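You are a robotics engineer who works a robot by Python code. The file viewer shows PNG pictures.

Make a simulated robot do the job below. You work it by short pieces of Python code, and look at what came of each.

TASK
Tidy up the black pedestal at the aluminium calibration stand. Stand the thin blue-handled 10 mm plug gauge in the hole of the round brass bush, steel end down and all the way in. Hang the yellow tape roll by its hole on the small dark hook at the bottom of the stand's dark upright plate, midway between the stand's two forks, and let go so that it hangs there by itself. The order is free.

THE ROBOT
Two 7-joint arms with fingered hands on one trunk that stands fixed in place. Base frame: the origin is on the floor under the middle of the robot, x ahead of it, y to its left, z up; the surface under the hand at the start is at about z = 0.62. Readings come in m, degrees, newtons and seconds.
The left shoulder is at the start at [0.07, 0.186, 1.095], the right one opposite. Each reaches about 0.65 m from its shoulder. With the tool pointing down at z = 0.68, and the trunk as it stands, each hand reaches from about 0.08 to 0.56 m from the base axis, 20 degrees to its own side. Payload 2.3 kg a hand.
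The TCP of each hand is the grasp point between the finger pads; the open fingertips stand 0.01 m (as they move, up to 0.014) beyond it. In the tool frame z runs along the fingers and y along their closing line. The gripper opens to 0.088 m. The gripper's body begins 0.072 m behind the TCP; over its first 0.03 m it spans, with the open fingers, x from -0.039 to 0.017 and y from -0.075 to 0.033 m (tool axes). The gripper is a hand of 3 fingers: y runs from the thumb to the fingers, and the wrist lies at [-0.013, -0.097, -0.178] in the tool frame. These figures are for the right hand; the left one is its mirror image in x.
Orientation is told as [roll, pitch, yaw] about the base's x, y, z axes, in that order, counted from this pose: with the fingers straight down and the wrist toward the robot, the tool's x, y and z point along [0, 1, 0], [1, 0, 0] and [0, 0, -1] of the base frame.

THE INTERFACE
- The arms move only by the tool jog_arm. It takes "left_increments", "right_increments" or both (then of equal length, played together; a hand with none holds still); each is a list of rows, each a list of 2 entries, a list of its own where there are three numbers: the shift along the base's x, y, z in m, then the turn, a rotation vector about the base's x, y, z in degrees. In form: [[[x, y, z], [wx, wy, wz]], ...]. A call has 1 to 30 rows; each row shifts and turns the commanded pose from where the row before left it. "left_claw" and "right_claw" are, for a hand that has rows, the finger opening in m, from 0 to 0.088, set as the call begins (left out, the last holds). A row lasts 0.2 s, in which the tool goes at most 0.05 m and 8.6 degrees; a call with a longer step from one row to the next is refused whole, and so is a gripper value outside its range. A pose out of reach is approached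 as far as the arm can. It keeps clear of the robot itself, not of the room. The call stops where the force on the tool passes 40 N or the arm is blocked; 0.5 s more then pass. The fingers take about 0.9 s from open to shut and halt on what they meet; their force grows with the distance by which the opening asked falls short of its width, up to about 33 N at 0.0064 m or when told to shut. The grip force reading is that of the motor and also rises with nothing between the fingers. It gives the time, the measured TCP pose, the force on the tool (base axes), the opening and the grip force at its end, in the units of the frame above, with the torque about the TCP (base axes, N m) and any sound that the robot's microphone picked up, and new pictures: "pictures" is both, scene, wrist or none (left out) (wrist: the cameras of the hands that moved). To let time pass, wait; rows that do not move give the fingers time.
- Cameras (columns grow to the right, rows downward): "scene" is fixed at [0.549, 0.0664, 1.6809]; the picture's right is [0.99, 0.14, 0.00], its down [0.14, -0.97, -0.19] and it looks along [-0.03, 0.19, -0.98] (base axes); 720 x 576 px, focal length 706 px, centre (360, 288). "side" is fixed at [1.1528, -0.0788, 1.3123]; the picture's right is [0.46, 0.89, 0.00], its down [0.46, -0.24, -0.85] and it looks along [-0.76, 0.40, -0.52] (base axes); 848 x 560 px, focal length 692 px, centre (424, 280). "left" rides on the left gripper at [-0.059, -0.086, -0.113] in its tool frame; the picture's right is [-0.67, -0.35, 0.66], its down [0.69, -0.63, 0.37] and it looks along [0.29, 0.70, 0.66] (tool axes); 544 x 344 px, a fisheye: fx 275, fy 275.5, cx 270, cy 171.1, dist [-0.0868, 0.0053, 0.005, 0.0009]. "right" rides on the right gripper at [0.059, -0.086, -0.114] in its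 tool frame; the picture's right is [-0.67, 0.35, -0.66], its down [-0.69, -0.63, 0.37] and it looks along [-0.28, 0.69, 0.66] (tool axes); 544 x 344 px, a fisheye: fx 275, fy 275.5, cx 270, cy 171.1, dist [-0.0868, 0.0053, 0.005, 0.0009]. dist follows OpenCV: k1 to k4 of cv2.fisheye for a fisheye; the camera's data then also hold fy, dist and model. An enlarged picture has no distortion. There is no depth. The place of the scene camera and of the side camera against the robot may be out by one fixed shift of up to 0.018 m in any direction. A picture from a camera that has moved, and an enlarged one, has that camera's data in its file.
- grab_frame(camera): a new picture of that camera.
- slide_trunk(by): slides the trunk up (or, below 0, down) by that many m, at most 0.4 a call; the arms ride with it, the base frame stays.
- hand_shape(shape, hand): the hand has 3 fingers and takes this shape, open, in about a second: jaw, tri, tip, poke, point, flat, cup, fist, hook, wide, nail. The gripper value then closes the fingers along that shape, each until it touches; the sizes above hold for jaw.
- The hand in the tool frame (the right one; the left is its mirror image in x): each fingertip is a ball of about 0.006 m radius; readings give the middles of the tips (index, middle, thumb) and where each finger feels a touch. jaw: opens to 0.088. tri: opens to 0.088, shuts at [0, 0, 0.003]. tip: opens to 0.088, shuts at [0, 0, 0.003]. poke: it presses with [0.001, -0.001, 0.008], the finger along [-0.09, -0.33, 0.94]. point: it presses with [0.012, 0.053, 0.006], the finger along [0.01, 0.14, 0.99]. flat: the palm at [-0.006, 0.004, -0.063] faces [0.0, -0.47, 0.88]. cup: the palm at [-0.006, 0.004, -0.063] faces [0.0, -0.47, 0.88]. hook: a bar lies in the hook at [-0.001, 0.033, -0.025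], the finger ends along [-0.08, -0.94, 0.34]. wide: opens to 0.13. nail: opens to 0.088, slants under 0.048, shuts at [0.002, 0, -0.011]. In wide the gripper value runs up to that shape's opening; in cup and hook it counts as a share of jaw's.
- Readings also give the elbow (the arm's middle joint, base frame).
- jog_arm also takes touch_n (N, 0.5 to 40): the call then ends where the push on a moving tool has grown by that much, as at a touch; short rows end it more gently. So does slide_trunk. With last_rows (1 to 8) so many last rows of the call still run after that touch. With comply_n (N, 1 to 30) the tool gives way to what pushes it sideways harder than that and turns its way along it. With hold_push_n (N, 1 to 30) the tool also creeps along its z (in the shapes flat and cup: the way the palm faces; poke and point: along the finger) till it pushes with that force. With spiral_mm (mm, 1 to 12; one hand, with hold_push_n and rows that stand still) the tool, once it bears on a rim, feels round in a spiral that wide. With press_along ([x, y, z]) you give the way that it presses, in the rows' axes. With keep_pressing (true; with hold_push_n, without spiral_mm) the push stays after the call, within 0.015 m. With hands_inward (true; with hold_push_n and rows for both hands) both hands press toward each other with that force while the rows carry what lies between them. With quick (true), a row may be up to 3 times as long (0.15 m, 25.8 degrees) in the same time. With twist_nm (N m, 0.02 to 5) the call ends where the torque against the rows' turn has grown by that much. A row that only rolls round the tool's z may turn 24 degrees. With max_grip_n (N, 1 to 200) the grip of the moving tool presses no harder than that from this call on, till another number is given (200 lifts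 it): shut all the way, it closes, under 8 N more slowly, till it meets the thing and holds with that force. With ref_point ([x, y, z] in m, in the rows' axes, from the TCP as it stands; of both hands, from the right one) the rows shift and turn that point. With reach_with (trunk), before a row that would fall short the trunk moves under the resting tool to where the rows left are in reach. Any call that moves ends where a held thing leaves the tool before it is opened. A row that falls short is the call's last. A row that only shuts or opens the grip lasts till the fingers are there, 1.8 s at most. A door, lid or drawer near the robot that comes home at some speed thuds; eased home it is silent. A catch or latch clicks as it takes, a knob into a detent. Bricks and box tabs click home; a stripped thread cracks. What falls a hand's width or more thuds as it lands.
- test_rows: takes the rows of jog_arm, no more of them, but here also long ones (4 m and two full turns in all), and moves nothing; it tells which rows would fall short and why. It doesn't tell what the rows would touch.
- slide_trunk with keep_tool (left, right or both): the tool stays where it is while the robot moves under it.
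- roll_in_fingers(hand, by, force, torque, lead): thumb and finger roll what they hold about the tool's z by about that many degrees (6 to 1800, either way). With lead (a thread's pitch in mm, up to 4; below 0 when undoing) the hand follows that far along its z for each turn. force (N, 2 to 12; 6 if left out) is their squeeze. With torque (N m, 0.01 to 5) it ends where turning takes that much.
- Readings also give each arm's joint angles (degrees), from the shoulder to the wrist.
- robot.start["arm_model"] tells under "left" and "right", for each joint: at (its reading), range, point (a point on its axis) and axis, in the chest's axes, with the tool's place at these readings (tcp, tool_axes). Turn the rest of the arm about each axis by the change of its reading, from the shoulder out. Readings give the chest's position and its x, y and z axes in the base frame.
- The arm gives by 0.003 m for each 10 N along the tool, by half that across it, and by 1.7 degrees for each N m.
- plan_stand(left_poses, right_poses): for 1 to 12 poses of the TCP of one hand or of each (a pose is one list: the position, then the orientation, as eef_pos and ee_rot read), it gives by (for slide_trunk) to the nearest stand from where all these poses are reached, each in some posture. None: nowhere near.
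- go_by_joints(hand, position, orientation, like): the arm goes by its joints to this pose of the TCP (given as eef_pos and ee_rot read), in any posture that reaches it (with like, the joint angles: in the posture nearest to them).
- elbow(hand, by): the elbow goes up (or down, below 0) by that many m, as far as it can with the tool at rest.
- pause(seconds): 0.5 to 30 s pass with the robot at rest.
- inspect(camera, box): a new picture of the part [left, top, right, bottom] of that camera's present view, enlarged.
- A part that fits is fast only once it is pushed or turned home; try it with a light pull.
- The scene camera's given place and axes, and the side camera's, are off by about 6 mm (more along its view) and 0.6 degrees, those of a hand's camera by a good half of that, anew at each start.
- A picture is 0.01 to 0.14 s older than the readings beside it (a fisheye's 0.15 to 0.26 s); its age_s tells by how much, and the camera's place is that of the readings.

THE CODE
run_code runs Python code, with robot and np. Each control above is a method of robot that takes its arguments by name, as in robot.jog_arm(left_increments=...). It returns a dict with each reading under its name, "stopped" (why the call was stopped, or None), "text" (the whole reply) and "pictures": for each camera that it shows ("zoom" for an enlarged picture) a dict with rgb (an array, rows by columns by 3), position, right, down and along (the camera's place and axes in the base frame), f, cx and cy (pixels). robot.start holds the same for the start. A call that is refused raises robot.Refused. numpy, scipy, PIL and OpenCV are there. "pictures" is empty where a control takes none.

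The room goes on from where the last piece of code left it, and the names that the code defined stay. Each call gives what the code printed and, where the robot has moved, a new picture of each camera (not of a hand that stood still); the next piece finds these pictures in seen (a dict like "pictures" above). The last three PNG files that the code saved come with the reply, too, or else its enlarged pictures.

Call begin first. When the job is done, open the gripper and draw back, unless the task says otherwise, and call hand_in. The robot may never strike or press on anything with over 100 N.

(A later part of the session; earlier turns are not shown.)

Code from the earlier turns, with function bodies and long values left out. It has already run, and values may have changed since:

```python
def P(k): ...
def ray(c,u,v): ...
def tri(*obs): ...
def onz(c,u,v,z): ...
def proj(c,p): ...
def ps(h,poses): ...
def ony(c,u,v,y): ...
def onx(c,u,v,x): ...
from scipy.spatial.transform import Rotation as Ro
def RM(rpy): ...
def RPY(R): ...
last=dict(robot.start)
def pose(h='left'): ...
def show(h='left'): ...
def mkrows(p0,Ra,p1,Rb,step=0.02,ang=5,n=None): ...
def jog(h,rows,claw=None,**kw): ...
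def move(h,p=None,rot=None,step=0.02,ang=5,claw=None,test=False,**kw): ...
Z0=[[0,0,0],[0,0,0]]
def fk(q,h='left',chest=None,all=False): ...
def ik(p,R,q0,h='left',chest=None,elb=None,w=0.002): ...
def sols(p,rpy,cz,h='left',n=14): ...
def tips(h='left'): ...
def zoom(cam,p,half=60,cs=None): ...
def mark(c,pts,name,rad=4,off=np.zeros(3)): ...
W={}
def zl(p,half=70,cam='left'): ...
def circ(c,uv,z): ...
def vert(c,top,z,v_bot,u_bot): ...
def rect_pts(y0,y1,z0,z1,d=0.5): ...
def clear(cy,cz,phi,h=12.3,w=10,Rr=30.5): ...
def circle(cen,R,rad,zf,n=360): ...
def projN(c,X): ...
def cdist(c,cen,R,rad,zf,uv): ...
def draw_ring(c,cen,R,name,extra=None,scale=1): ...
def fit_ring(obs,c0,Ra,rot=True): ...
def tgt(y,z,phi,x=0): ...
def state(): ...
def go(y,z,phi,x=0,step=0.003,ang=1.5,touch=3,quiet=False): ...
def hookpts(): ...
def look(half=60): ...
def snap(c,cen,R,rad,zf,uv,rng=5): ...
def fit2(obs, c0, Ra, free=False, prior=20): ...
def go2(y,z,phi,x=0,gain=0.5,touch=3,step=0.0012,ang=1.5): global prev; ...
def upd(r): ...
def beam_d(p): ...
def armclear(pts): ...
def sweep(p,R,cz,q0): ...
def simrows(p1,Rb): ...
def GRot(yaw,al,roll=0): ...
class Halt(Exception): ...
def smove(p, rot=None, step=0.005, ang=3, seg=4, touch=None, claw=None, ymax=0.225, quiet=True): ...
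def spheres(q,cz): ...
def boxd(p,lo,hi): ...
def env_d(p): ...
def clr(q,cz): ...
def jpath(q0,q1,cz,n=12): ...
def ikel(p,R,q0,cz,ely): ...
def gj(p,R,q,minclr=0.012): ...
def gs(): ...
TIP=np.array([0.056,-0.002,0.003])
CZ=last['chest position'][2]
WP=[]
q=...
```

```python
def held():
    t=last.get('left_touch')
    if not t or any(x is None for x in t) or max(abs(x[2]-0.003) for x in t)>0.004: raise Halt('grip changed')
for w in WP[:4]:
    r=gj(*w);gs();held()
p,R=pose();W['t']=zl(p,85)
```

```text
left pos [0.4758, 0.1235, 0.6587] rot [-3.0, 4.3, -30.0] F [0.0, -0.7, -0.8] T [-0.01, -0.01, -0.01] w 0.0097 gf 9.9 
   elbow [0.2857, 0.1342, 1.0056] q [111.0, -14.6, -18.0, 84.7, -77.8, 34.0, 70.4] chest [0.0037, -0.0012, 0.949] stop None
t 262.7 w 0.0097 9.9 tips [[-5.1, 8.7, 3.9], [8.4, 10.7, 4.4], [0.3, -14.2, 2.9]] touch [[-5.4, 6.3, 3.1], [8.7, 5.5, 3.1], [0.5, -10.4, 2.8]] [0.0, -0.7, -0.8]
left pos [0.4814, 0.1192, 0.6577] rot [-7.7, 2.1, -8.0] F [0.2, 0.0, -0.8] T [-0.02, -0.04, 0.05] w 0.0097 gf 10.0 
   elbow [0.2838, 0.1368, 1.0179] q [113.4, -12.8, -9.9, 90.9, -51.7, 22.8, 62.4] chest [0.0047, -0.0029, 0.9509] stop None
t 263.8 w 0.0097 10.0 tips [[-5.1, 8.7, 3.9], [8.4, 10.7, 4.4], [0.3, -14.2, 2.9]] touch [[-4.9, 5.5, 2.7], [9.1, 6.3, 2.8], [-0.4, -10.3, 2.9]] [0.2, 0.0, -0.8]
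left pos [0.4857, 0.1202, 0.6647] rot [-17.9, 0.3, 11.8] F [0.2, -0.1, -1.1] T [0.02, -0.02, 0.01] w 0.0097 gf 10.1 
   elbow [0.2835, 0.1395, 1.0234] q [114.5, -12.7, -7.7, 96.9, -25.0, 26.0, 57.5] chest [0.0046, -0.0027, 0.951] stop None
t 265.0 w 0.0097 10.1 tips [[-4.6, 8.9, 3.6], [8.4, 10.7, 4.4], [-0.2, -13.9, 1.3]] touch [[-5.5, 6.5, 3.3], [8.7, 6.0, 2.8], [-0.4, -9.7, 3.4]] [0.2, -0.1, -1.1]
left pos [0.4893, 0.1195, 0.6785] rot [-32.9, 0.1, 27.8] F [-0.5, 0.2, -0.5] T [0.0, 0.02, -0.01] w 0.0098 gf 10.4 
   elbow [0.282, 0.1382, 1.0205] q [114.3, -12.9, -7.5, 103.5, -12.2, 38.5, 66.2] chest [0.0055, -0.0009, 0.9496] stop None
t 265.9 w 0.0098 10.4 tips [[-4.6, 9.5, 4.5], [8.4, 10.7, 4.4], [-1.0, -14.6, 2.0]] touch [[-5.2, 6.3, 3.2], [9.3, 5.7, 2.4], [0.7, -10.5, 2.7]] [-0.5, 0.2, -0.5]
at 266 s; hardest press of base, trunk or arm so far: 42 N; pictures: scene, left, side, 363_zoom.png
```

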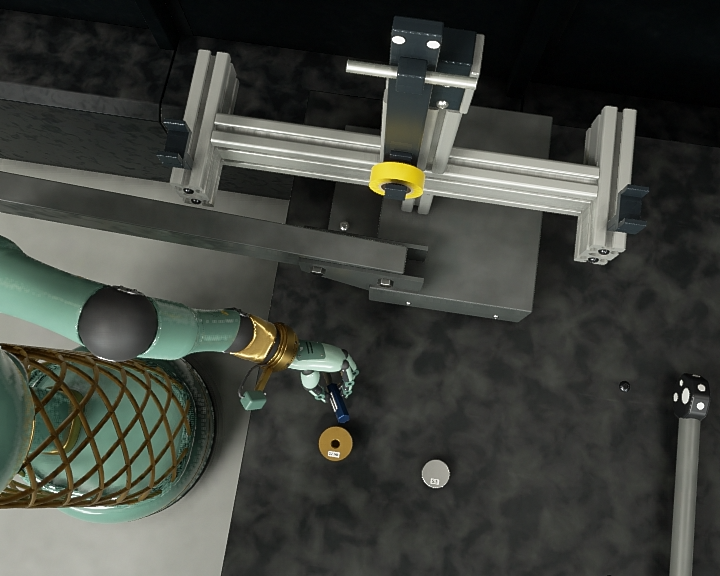

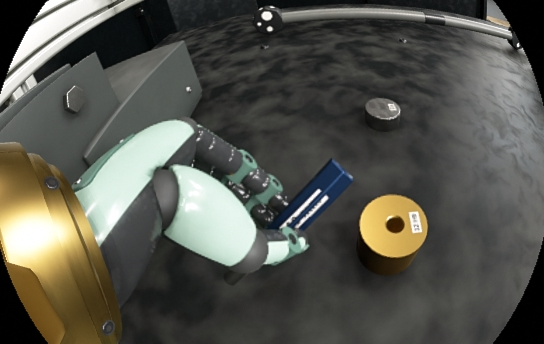

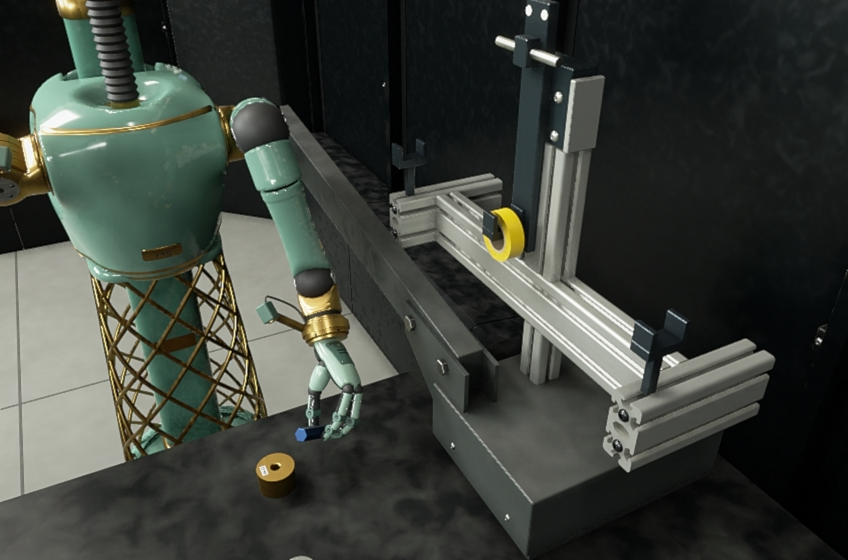

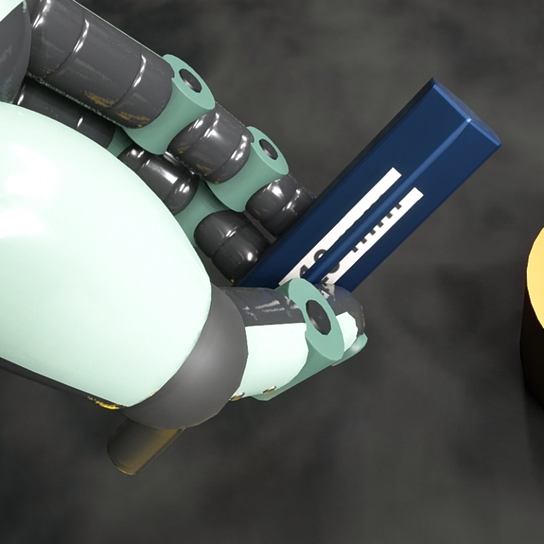

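```python
for w in WP[4:]:
    r=gj(*w);gs();held()
p,R=pose();W['u']=zl(p,85)
b=zoom('side',[0.512,0.075,0.69],70)
a=zoom('scene',[0.515,0.075,0.69],60)
```

```text
left pos [0.4935, 0.1156, 0.6906] rot [-50.1, 0.0, 40.0] F [1.2, 0.2, -1.0] T [0.0, -0.02, -0.03] w 0.0103 gf 10.4 
   elbow [0.2898, 0.1378, 1.0021] q [109.3, -12.7, -5.2, 107.2, -0.7, 57.3, 74.0] chest [0.0035, -0.0013, 0.9499] stop None
t 266.9 w 0.0103 10.4 tips [[-4.6, 9.5, 4.5], [8.4, 10.7, 4.4], [0.2, -14.2, 1.9]] touch [[-5.1, 6.2, 2.7], [8.7, 6.9, 3.2], [0.4, -10.3, 3.3]] [1.2, 0.2, -1.0]
left pos [0.5004, 0.1098, 0.6982] rot [-70.0, 0.2, 46.1] F [0.1, 0.5, -0.1] T [0.01, -0.03, -0.01] w 0.0096 gf 10.0 
   elbow [0.2933, 0.1436, 0.9622] q [99.5, -11.1, -3.1, 103.5, 3.8, 78.0, 83.2] chest [0.0043, -0.0015, 0.9474] stop None
t 268.0 w 0.0096 10.0 tips [[-4.4, 8.9, 4.1], [8.4, 10.7, 4.4], [1.8, -13.9, 1.4]] touch [[-4.2, 5.8, 2.3], [8.9, 6.3, 3.5], [1.4, -10.2, 3.3]] [0.1, 0.5, -0.1]
left pos [0.5002, 0.1046, 0.7003] rot [-88.0, -0.2, 47.8] F [0.5, 0.4, -0.1] T [-0.01, 0.02, -0.05] w 0.0095 gf 10.1 
   elbow [0.2903, 0.1447, 0.9069] q [84.4, -11.2, -4.3, 89.1, 6.4, 92.9, 92.4] chest [0.0051, -0.0024, 0.9504] stop None
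t 269.0 w 0.0095 10.1 tips [[-4.4, 8.9, 4.1], [8.4, 10.7, 4.4], [1.8, -13.9, 1.4]] touch [[-4.2, 6.5, 2.7], [9.1, 6.1, 3.0], [1.1, -10.1, 3.3]] [0.5, 0.4, -0.1]
at 269 s; hardest press of base, trunk or arm so far: 42 N; pictures: scene, left, side, 369_zoom.png, 370_zoom.png, 371_zoom.png
```

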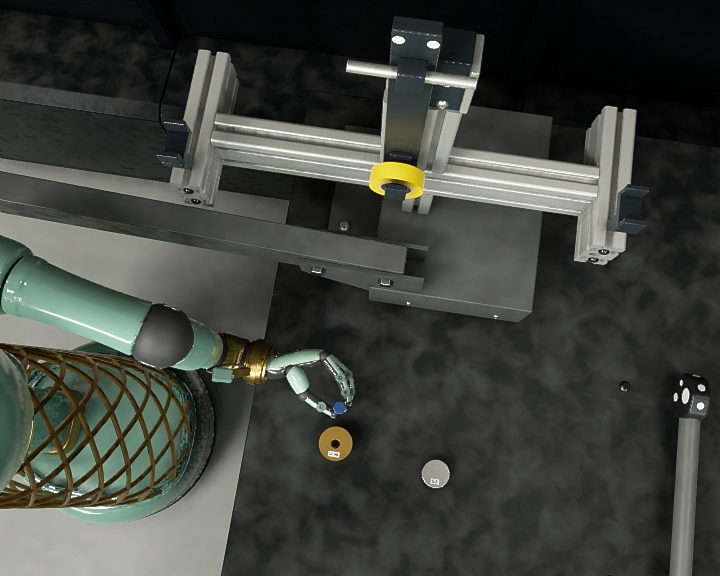

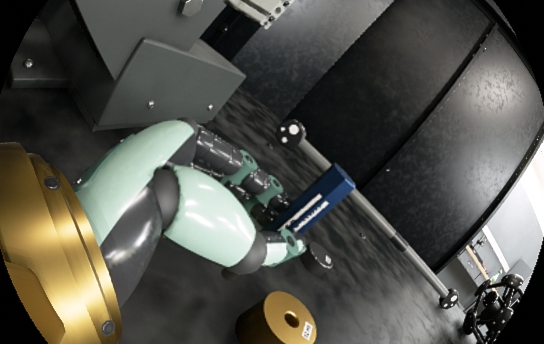

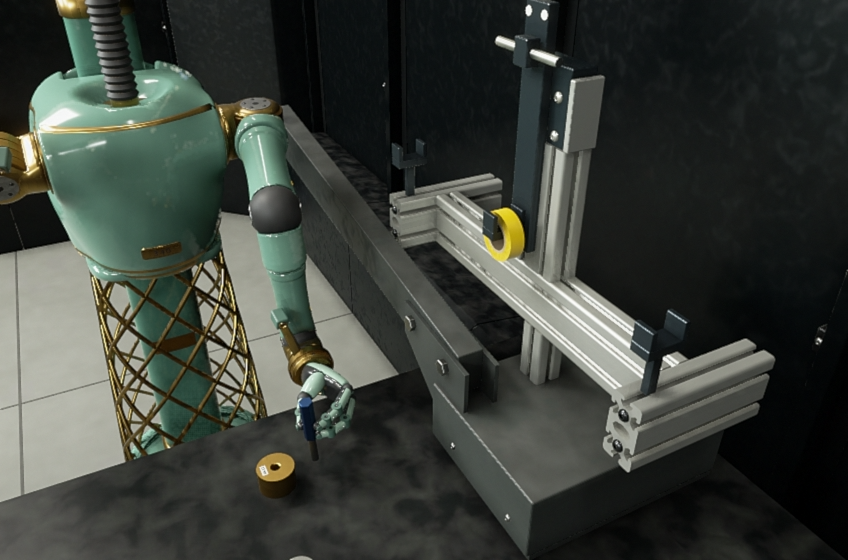

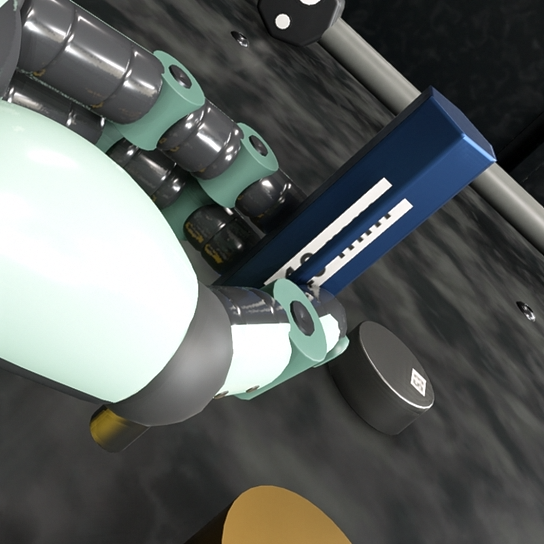

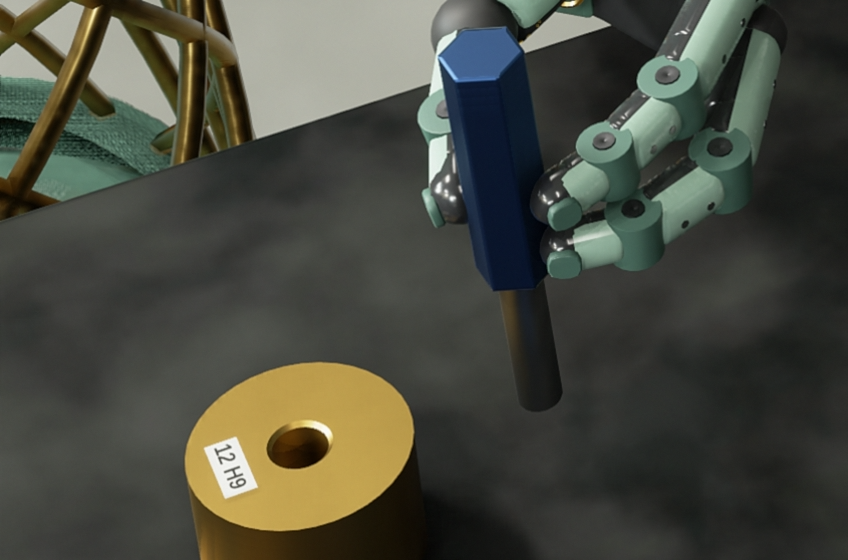

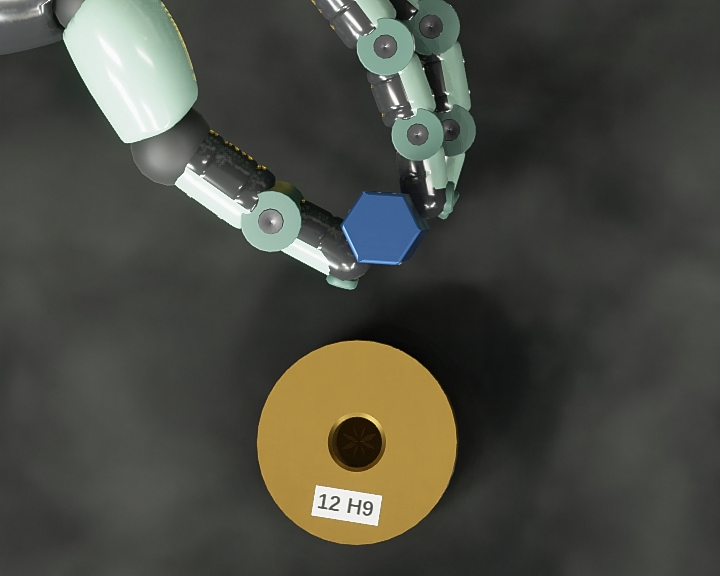

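```python
top,_1=tri((a,383,228),(b,481,54));hole,_2=tri((a,357,442),(b,300,444.5));print(top,_1,hole,_2)
shl,_3=tri((a,388.5,227.5),(b,517,271));print(shl,_3,np.linalg.norm(shl-top))
u=(shl-top)/np.linalg.norm(shl-top);print('axis',u,np.degrees(u[:2]))
print('tip pred px',proj(b,top+u*0.0985),'vertical',proj(b,top+[0,0,-0.0985]),'bush bottom centre',proj(b,hole-[0,0,0.031]))
p,R=pose();print('top-tcp',top-p)
# wrist check of the axis
c=W['u'];print(ray(c,465,125)[1],ray(c,108,433)[1])
o,d1=ray(c,463,124);_,d2=ray(c,108,433);n=np.cross(d1,d2);n/=np.linalg.norm(n);print('wrist plane n',n,'u.n deg',np.degrees(u@n),'vertical.n',np.degrees(-n[2]))
o,d1=ray(b,481,54);_,d2=ray(b,541,398);n2=np.cross(d1,d2);n2/=np.linalg.norm(n2);print('side plane n',n2,np.degrees(u@n2),np.degrees(-n2[2]))
```

```text
[0.5198 0.0892 0.7523] [0.0011, 0.0011] [0.5182 0.0418 0.6642] [0.0015, 0.0015]
[0.5192 0.0913 0.6917] [0.0015, 0.0015] 0.06066403057680895
axis [-0.0098  0.0339 -0.9994] [-0.5606  1.9417]
tip pred px [530.2746 399.4265] vertical [516.9638 407.9776] bush bottom centre [309.3973 550.3522]
top-tcp [ 0.0196 -0.0154  0.052 ]
[ 0.9829 -0.1308 -0.1293] [ 0.7641 -0.0752 -0.6407]
wrist plane n [0.1352 0.9898 0.045 ] u.n deg -0.7305261461969116 vertical.n -2.578273129050596
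side plane n [-0.2223 -0.974  -0.0429] 0.6925925565431607 2.460788201388982
at 269 s; hardest press of base, trunk or arm so far: 42 N; pictures: none, as the robot has not moved
```

```python
p,R=pose();u=np.array([-0.005,0.044,-1]);u/=np.linalg.norm(u)
Rc=Ro.align_vectors([[0,0,-1]],[u])[0].as_matrix();Rn=Rc@R
gp_=top+u*0.045   # grip point on the axis, fixed-camera frame
r=smove(p+[0,0,0.019],Rn,step=0.004,ang=1,ymax=0.19);gs();held()
d=hole[:2]-gp_[:2];print(d)
r=smove(p+[d[0],d[1],0.019],Rn,step=0.004,ymax=0.19,touch=2.5);gs();held()
b=zoom('side',[0.518,0.045,0.71],70)
a=zoom('scene',[0.518,0.045,0.69],60)
cr_=zoom('right',[0.498,0.047,0.69],45)
```

```text
left pos [0.5012, 0.1043, 0.7193] rot [-89.7, 1.6, 47.8] F [-0.6, -0.8, -1.4] T [0.0, 0.01, 0.01] w 0.0107 gf 10.4 
   elbow [0.2944, 0.1427, 0.9215] q [88.9, -10.9, -2.8, 94.0, 5.8, 93.9, 94.3] chest [0.0051, -0.0025, 0.9503] stop None
t 270.8 w 0.0107 10.4 tips [[-4.4, 8.9, 4.1], [8.4, 10.7, 4.4], [-0.1, -14.8, 2.2]] touch [[-4.4, 5.4, 3.4], [9.5, 6.5, 2.7], [0.7, -10.5, 2.6]] [-0.6, -0.8, -1.4]
[-0.0014 -0.0494]
left pos [0.4968, 0.0561, 0.7199] rot [-89.7, 1.6, 47.8] F [-0.5, 0.1, -0.2] T [0.02, -0.02, 0.0] w 0.0108 gf 10.0 
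   elbow [0.2938, 0.1381, 0.9204] q [87.7, -10.9, 8.7, 91.1, 5.5, 93.3, 82.5] chest [0.004, -0.0023, 0.9532] stop None
t 275.2 w 0.0108 10.0 tips [[-4.4, 8.9, 4.1], [8.3, 9.9, 2.4], [-0.1, -14.8, 2.2]] touch [[-3.1, 5.9, 3.4], [8.1, 5.5, 2.9], [-0.5, -10.1, 3.9]] [-0.5, 0.1, -0.2]
at 275 s; hardest press of base, trunk or arm so far: 42 N; pictures: scene, left, side, 379_zoom.png, 380_zoom.png, 382_zoom.png
```

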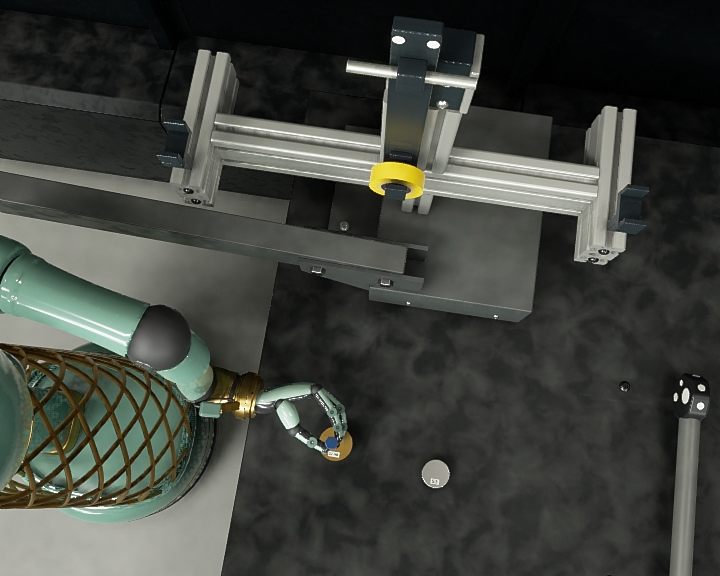

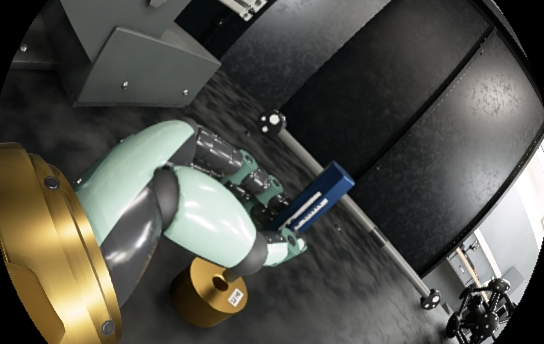

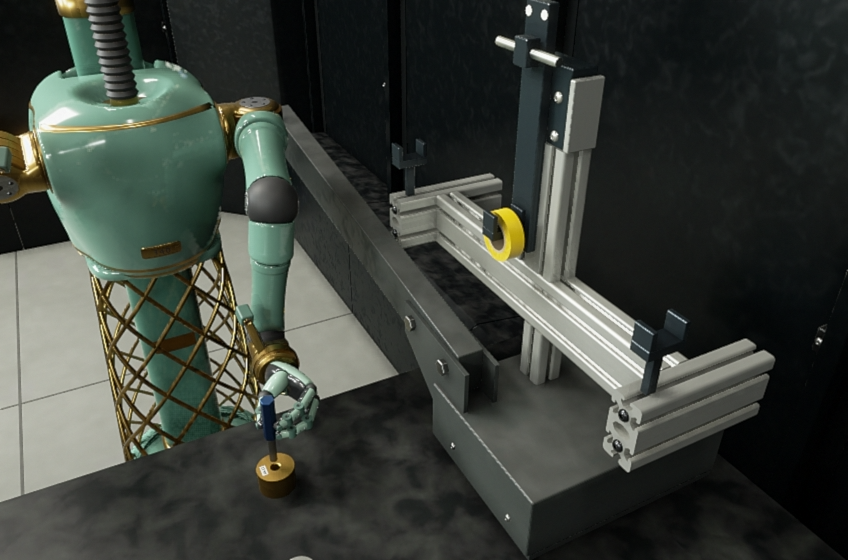

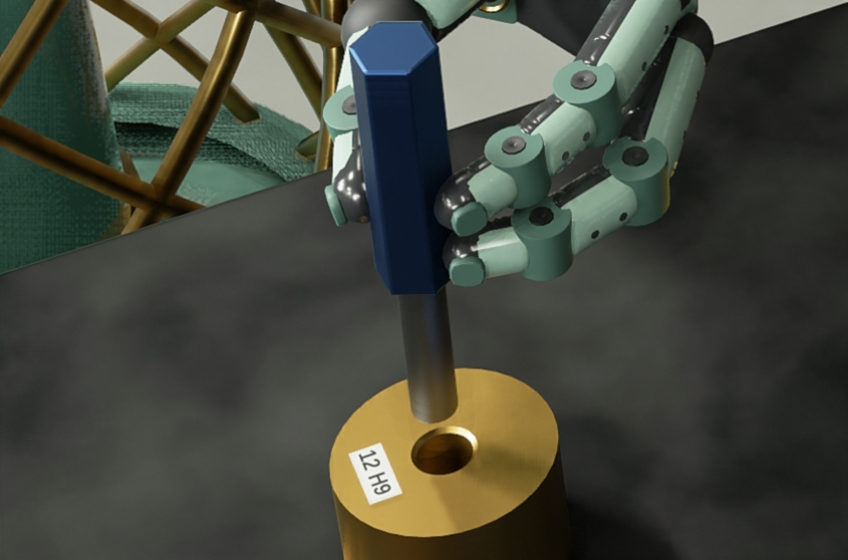

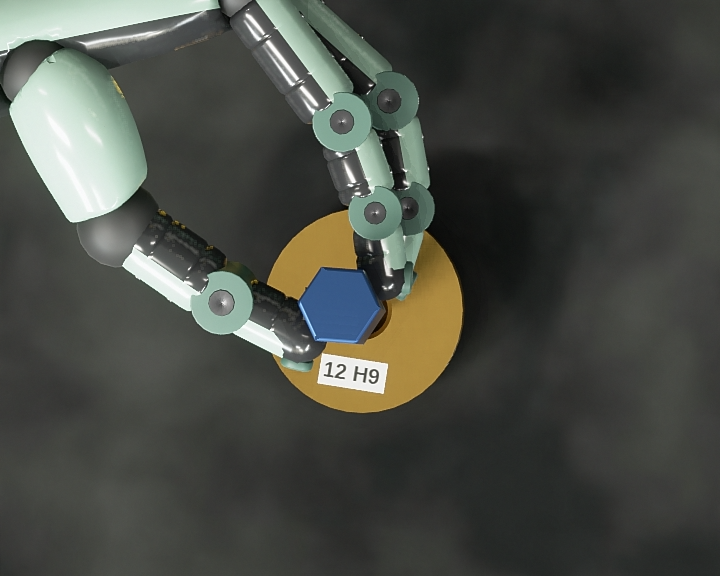

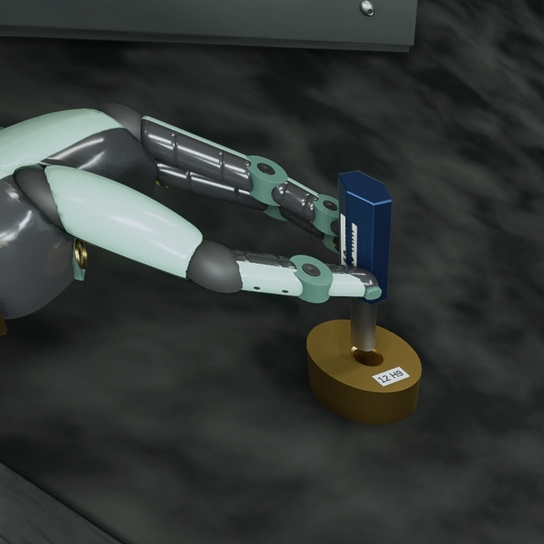

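```python
def reltri(obs,ref):
    # obs: (cam, pixel of the hole, pixel of the point); each camera is shifted so that its hole ray meets ref
    cs=[]
    for c,h,q in obs:
        o,d=ray(c,*h);foot=o+d*((ref-o)@d);c2=dict(c);c2['position']=c['position']+(ref-foot);cs.append((c2,*q))
    p,e=tri(*cs);return np.round((p-ref)*1000,1),e
HF=np.array([0.5182,0.0418,0.6642]);HR=np.array([0.498,0.047,0.651])
def rel(obs):
    A=np.zeros((3,3));bb=np.zeros(3)
    for c,h,q,ref in obs:
        o,d=ray(c,*h);o2=-d*((ref-o)@d);_,d2=ray(c,*q);M=np.eye(3)-np.outer(d2,d2);A+=M;bb+=M@o2
    return np.round(np.linalg.solve(A,bb)*1000,1)
print('top side+scene',rel([(b,(444.5,450),(393,48),HF),(a,(362,310.5),(341,305),HF)]))
print('top side+right',rel([(b,(444.5,450),(393,48),HF),(cr_,(366.5,356),(365,187),HR)]))
print('tip side+right',rel([(b,(444.5,450),(434,409),HF),(cr_,(366.5,356),(363.5,343),HR)]))
print('shoulder side+scene',rel([(b,(444.5,450),(418,273),HF),(a,(362,310.5),(349,309),HF)]))
W['v']=zl([0.498,0.047,0.655],50)
```

```text
top side+scene [ -1.3   2.8 106.9]
top side+right [  0.1   3.1 109.1]
tip side+right [-1.5 -0.1 11.1]
shoulder side+scene [-1.5  0.8 48.2]
at 275 s; hardest press of base, trunk or arm so far: 42 N; pictures: 385_zoom.png
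```

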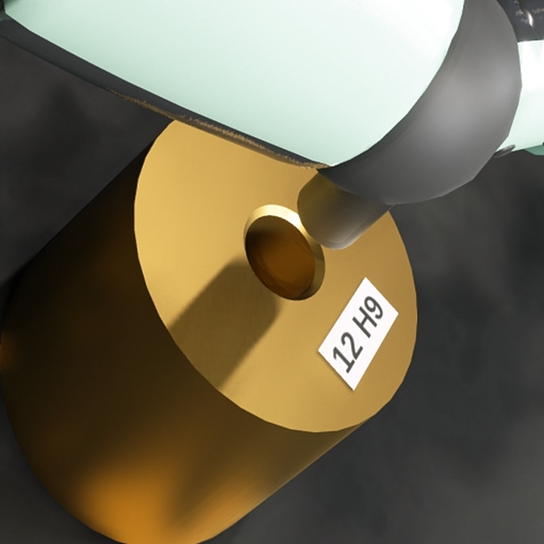

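```python
p,R=pose();Rc=Ro.from_rotvec([1.5,-0.3,0],degrees=True).as_matrix();tipw=p+R@TIP
p1=tipw+Rc@(p-tipw)+[0.0015,0,-0.007]
r=jog('left',mkrows(p,R,p1,Rc@R,n=5)+[Z0]*2,touch_n=2);show();gs();print(p1)
b=zoom('side',[0.518,0.045,0.71],70)
a=zoom('scene',[0.518,0.045,0.69],60)
W['v']=zl([0.498,0.047,0.655],50)
```

```text
left pos [0.497, 0.0538, 0.7135] rot [-89.3, 0.3, 47.8] F [0.7, -0.4, -0.6] T [-0.01, 0.0, 0.0] w 0.0103 gf 10.7 
   elbow [0.2909, 0.1398, 0.917] q [85.9, -11.5, 8.0, 88.7, 5.6, 93.3, 81.3] chest [0.004, -0.0022, 0.9532] stop None
t 276.8 w 0.0103 10.7 tips [[-4.4, 8.9, 4.1], [8.3, 9.9, 2.4], [1.7, -14.3, 2.2]] touch [[-3.8, 6.1, 2.7], [9.0, 5.9, 3.7], [0.3, -10.0, 1.8]] [0.7, -0.4, -0.6]
[0.498  0.0546 0.713 ]
at 277 s; hardest press of base, trunk or arm so far: 42 N; pictures: scene, left, side, 387_zoom.png, 388_zoom.png, 390_zoom.png
```

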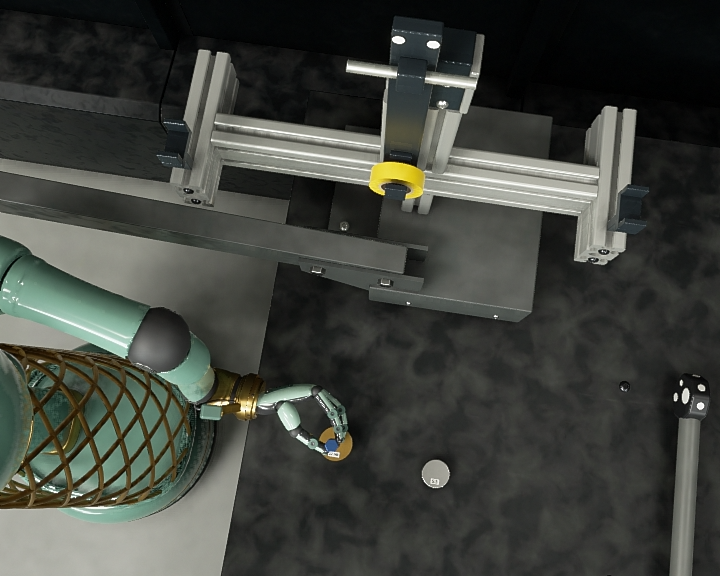

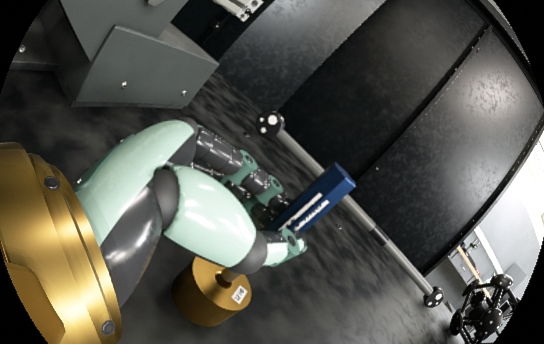

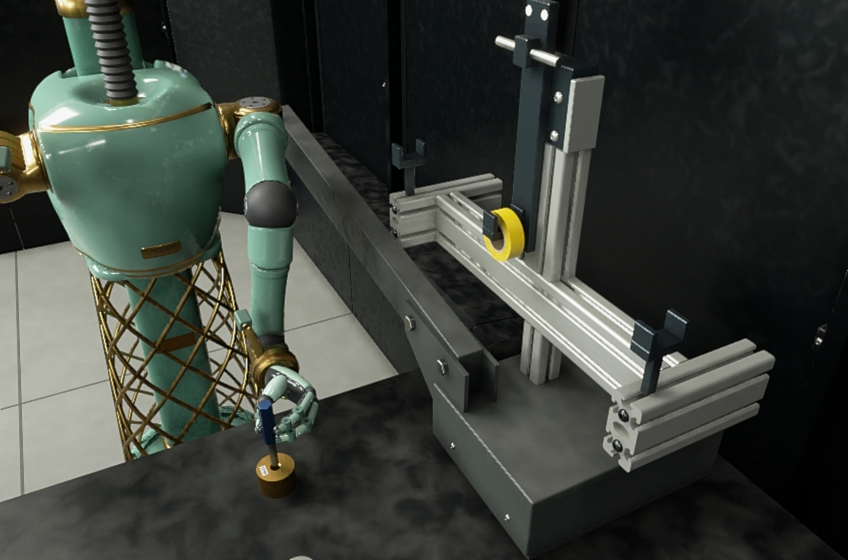

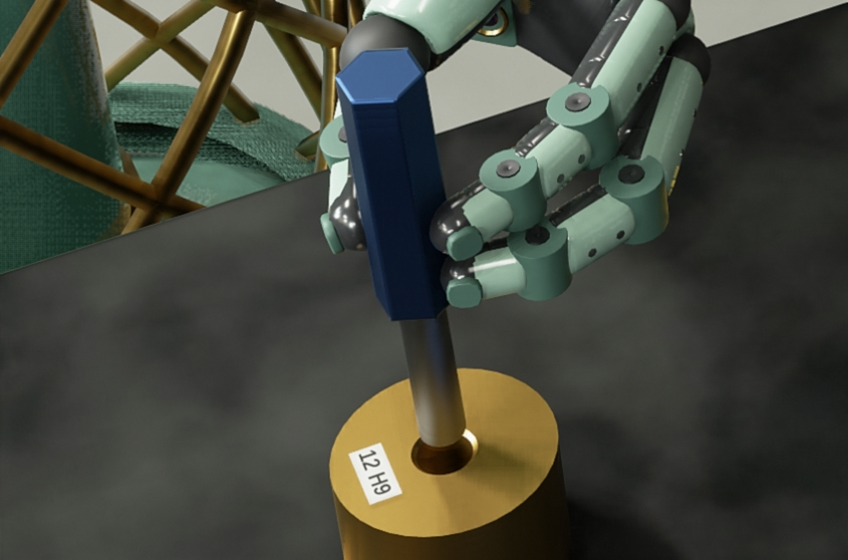

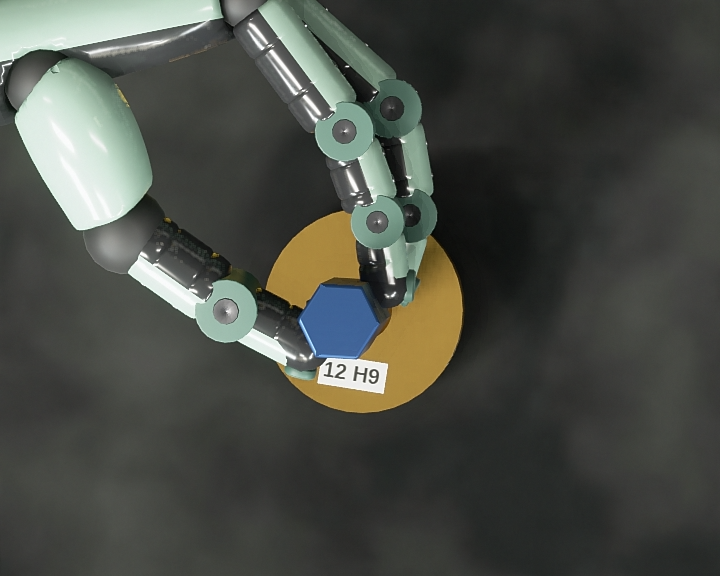

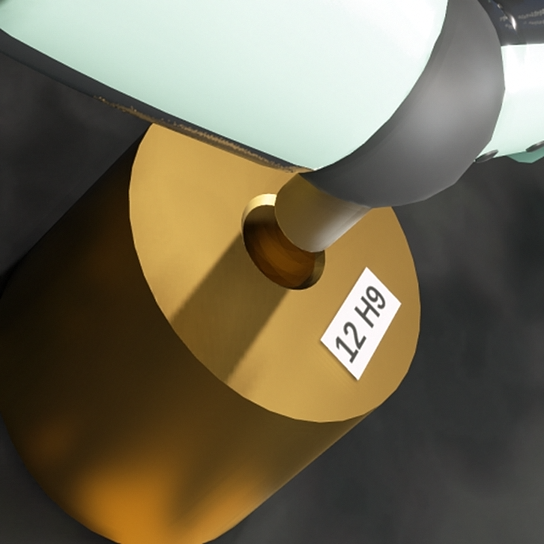

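```python
tp=rel([(b,(444.5,450),(443,433),HF),(W['v'],(283.5,241),(301,218),HR)]);print('tip',tp)
print('top',rel([(b,(444.5,450),(380,76),HF),(a,(362,310.5),(340,321),HF)]))
if np.hypot(*tp[:2])<1.6:
    z0=pose()[0][2]
    rows=[[[-tp[0]/2000,-tp[1]/2000,0],[0,0,0]]]*2+[[[0,0,-0.001],[0,0,0]]]*17+[Z0]*2
    r=jog('left',rows,touch_n=2.5);show();gs();print('down',z0-pose()[0][2])
b=zoom('side',[0.518,0.045,0.71],70)
```

```text
tip [-0.1  0.5  4.7]
top [ -1.2  -0.6 101.2]
left pos [0.4973, 0.0545, 0.6971] rot [-89.3, 0.3, 47.8] F [0.2, 0.4, -0.7] T [0.03, 0.0, 0.0] w 0.0108 gf 10.0 
   elbow [0.2882, 0.1362, 0.8977] q [81.3, -11.3, 7.1, 83.2, 4.9, 92.2, 81.3] chest [0.004, -0.0022, 0.9532] stop None
t 281.2 w 0.0108 10.0 tips [[-5.4, 8.5, 3.1], [8.3, 9.9, 2.4], [0.2, -14.5, 1.5]] touch [[-5.6, 5.0, 2.9], [8.6, 5.3, 2.5], [-0.1, -9.5, 3.0]] [0.2, 0.4, -0.7]
down 0.01639999999999997
at 281 s; hardest press of base, trunk or arm so far: 42 N; pictures: scene, left, side, 393_zoom.png
```

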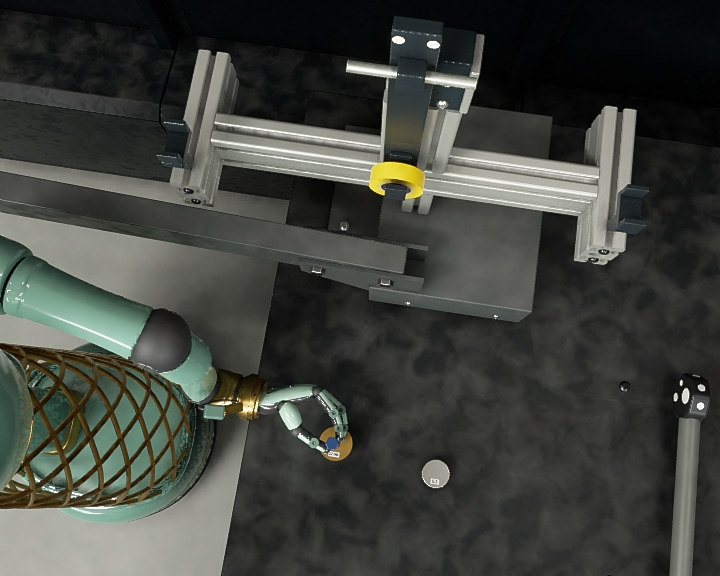

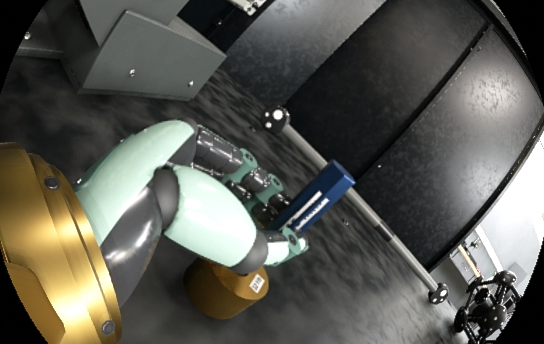

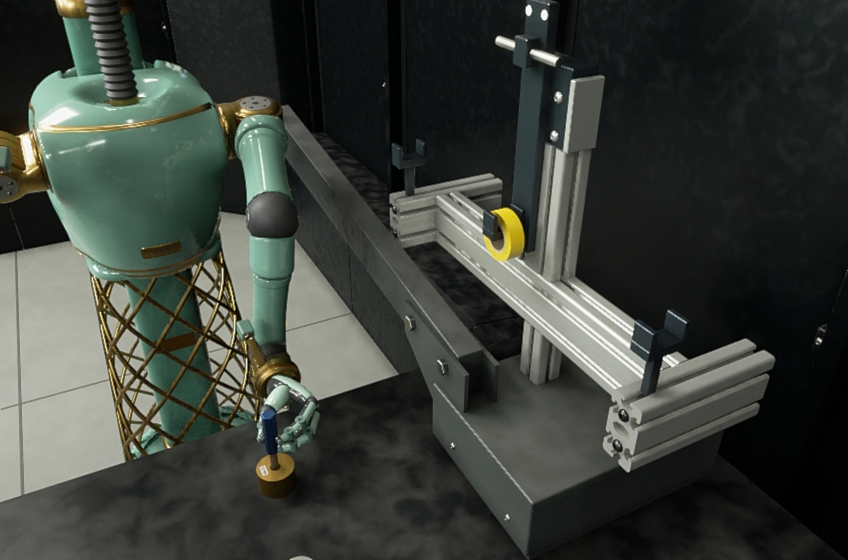

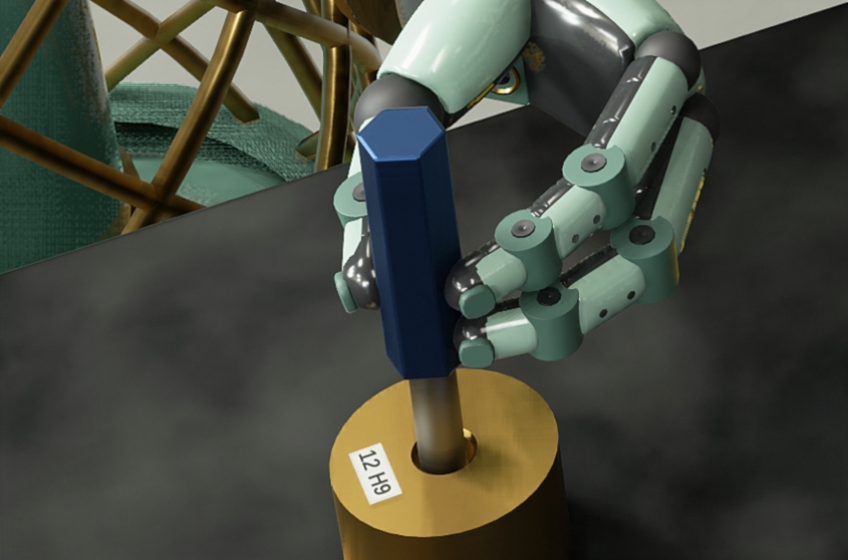

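```python
r=jog('left',[[[0,0,-0.001],[0,0,0]]]*21+[Z0]*2,touch_n=2.5);show();gs();print('down',z0-pose()[0][2])
r=upd(robot.pause(seconds=0.7));print(r['left_mean force'],last['left_torque'])
b=zoom('side',[0.518,0.045,0.70],70)
```

```text
left pos [0.4996, 0.0531, 0.6804] rot [-89.3, 0.3, 47.8] F [0.5, 0.2, 1.8] T [0.01, 0.03, 0.02] w 0.0117 gf 9.8 
   elbow [0.2845, 0.138, 0.8806] q [77.0, -11.3, 6.6, 77.3, 4.3, 90.5, 81.0] chest [0.0035, -0.0025, 0.9535] stop stopped in row 17 (left hand): the force on the tool changed by as much as was asked; the commanded pose now lies on the row's line, as far along as the tool got
t 285.1 w 0.0117 9.8 tips [[-6.5, 8.8, 3.1], [8.3, 9.9, 2.4], [-0.6, -13.8, 1.9]] touch [[-6.2, 6.3, 3.1], [9.5, 6.2, 3.4], [0.3, -10.2, 3.2]] [0.5, 0.2, 1.8]
down 0.03310000000000002
[-0.51, -0.15, 1.69] [-0.04, -0.01, 0.0]
at 286 s; hardest press of base, trunk or arm so far: 42 N; pictures: scene, left, side, 397_zoom.png
```

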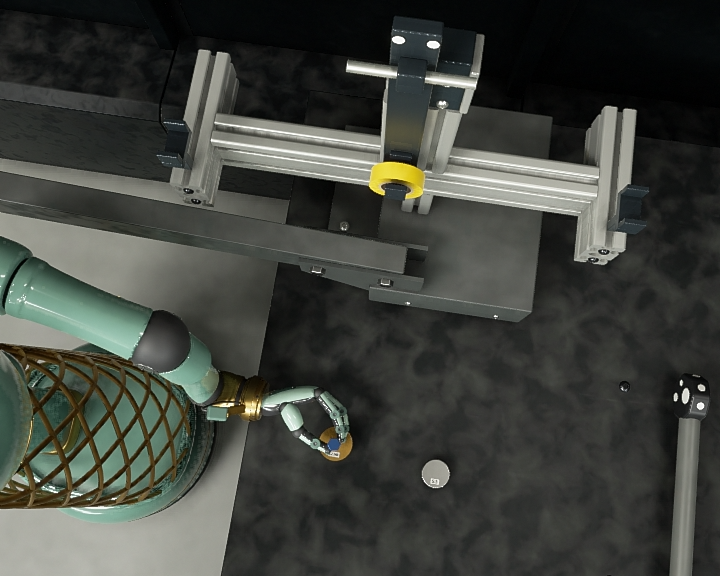

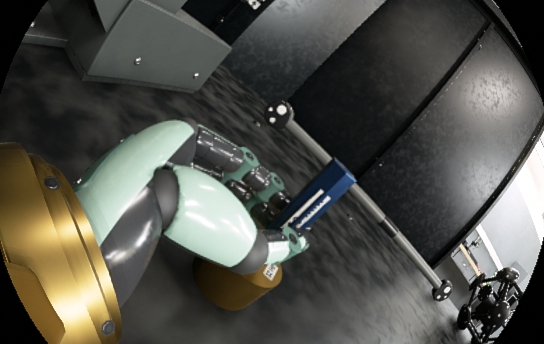

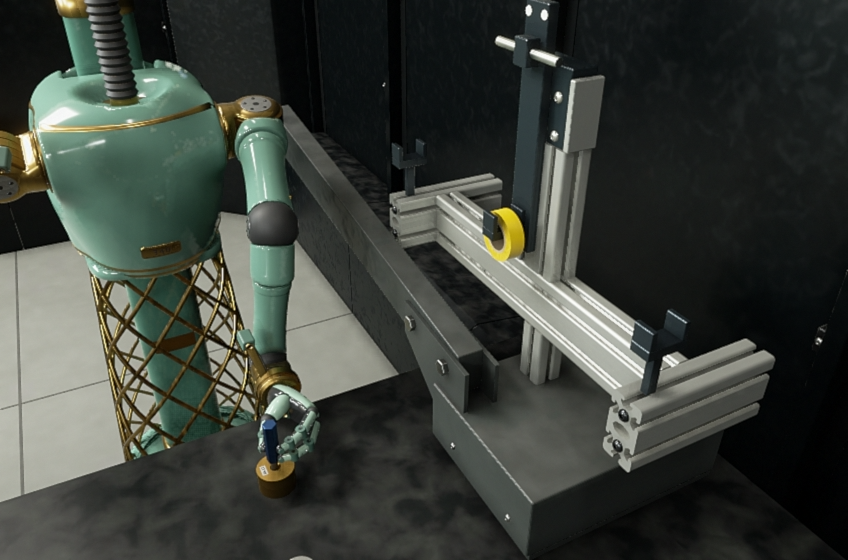

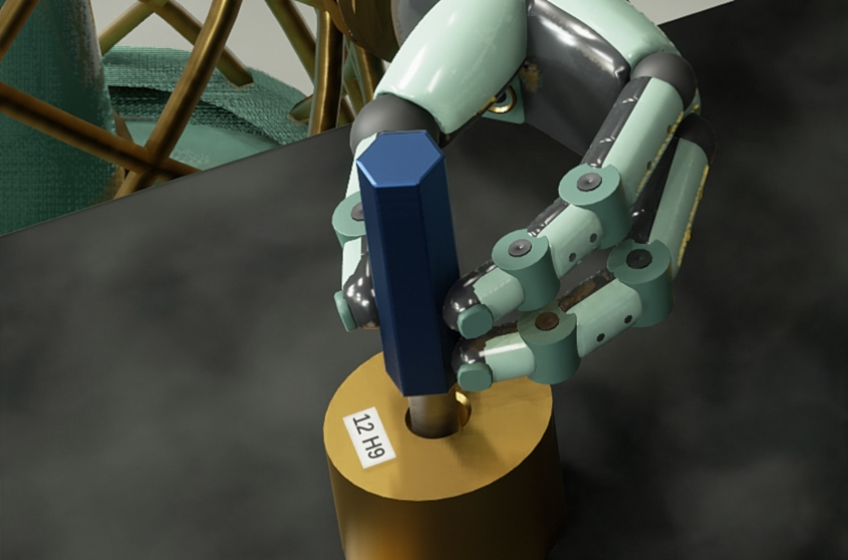

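```python
r=jog('left',[Z0],claw=0.03);r=jog('left',[Z0],claw=0.055);show();gs()
r=upd(robot.slide_trunk(by=0.07,touch_n=2.5));show()
if r['stopped']: raise Halt
r=upd(robot.slide_trunk(by=0.08));show()
p,R=pose();r=smove(p+[-0.02,0.04,0],step=0.008,ymax=0.19)
b=zoom('side',[0.518,0.045,0.68],70)
a=zoom('scene',[0.518,0.045,0.69],60)
cr_=zoom('right',[0.498,0.047,0.67],45)
```

```text
left pos [0.4995, 0.0533, 0.6805] rot [-89.3, 0.3, 47.8] F [0.6, -0.2, 0.3] T [-0.03, -0.01, 0.0] w 0.0537 gf 0.1 
   elbow [0.2836, 0.1381, 0.8808] q [77.2, -11.3, 6.6, 77.6, 4.4, 90.6, 81.0] chest [0.004, -0.0024, 0.9535] stop None
t 288.0 w 0.0537 0.1 tips [[-4.5, 33.6, 4.7], [9.0, 33.0, 2.9], [-0.1, -34.3, 1.7]] touch [] [0.6, -0.2, 0.3]
left pos [0.4985, 0.0539, 0.7515] rot [-89.3, 0.3, 47.8] F [0.5, -0.3, -0.1] T [-0.02, -0.01, 0.03] w 0.0543 gf 0.0 
   elbow [0.283, 0.1376, 0.9491] q [77.8, -11.5, 6.4, 78.5, 4.7, 90.9, 81.3] chest [0.0037, -0.0025, 1.0196] stop None
left pos [0.4994, 0.0526, 0.8309] rot [-89.3, 0.3, 47.8] F [-0.3, -0.6, -0.2] T [0.02, 0.0, 0.01] w 0.0543 gf 0.1 
   elbow [0.2821, 0.1399, 1.0302] q [76.9, -11.4, 6.4, 77.4, 4.5, 90.7, 81.1] chest [0.006, -0.0009, 1.1026] stop None
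left pos [0.4783, 0.0943, 0.8309] rot [-89.3, 0.3, 47.8] F [0.3, -0.1, 0.2] T [0.04, -0.01, -0.02] w 0.0543 gf 0.1 
   elbow [0.2875, 0.1545, 1.0327] q [78.1, -6.6, 3.2, 86.6, 0.6, 98.1, 85.4] chest [0.0051, -0.0018, 1.1031] stop None
at 296 s; hardest press of base, trunk or arm so far: 42 N; pictures: scene, right, left, side, 405_zoom.png, 406_zoom.png, 408_zoom.png
```

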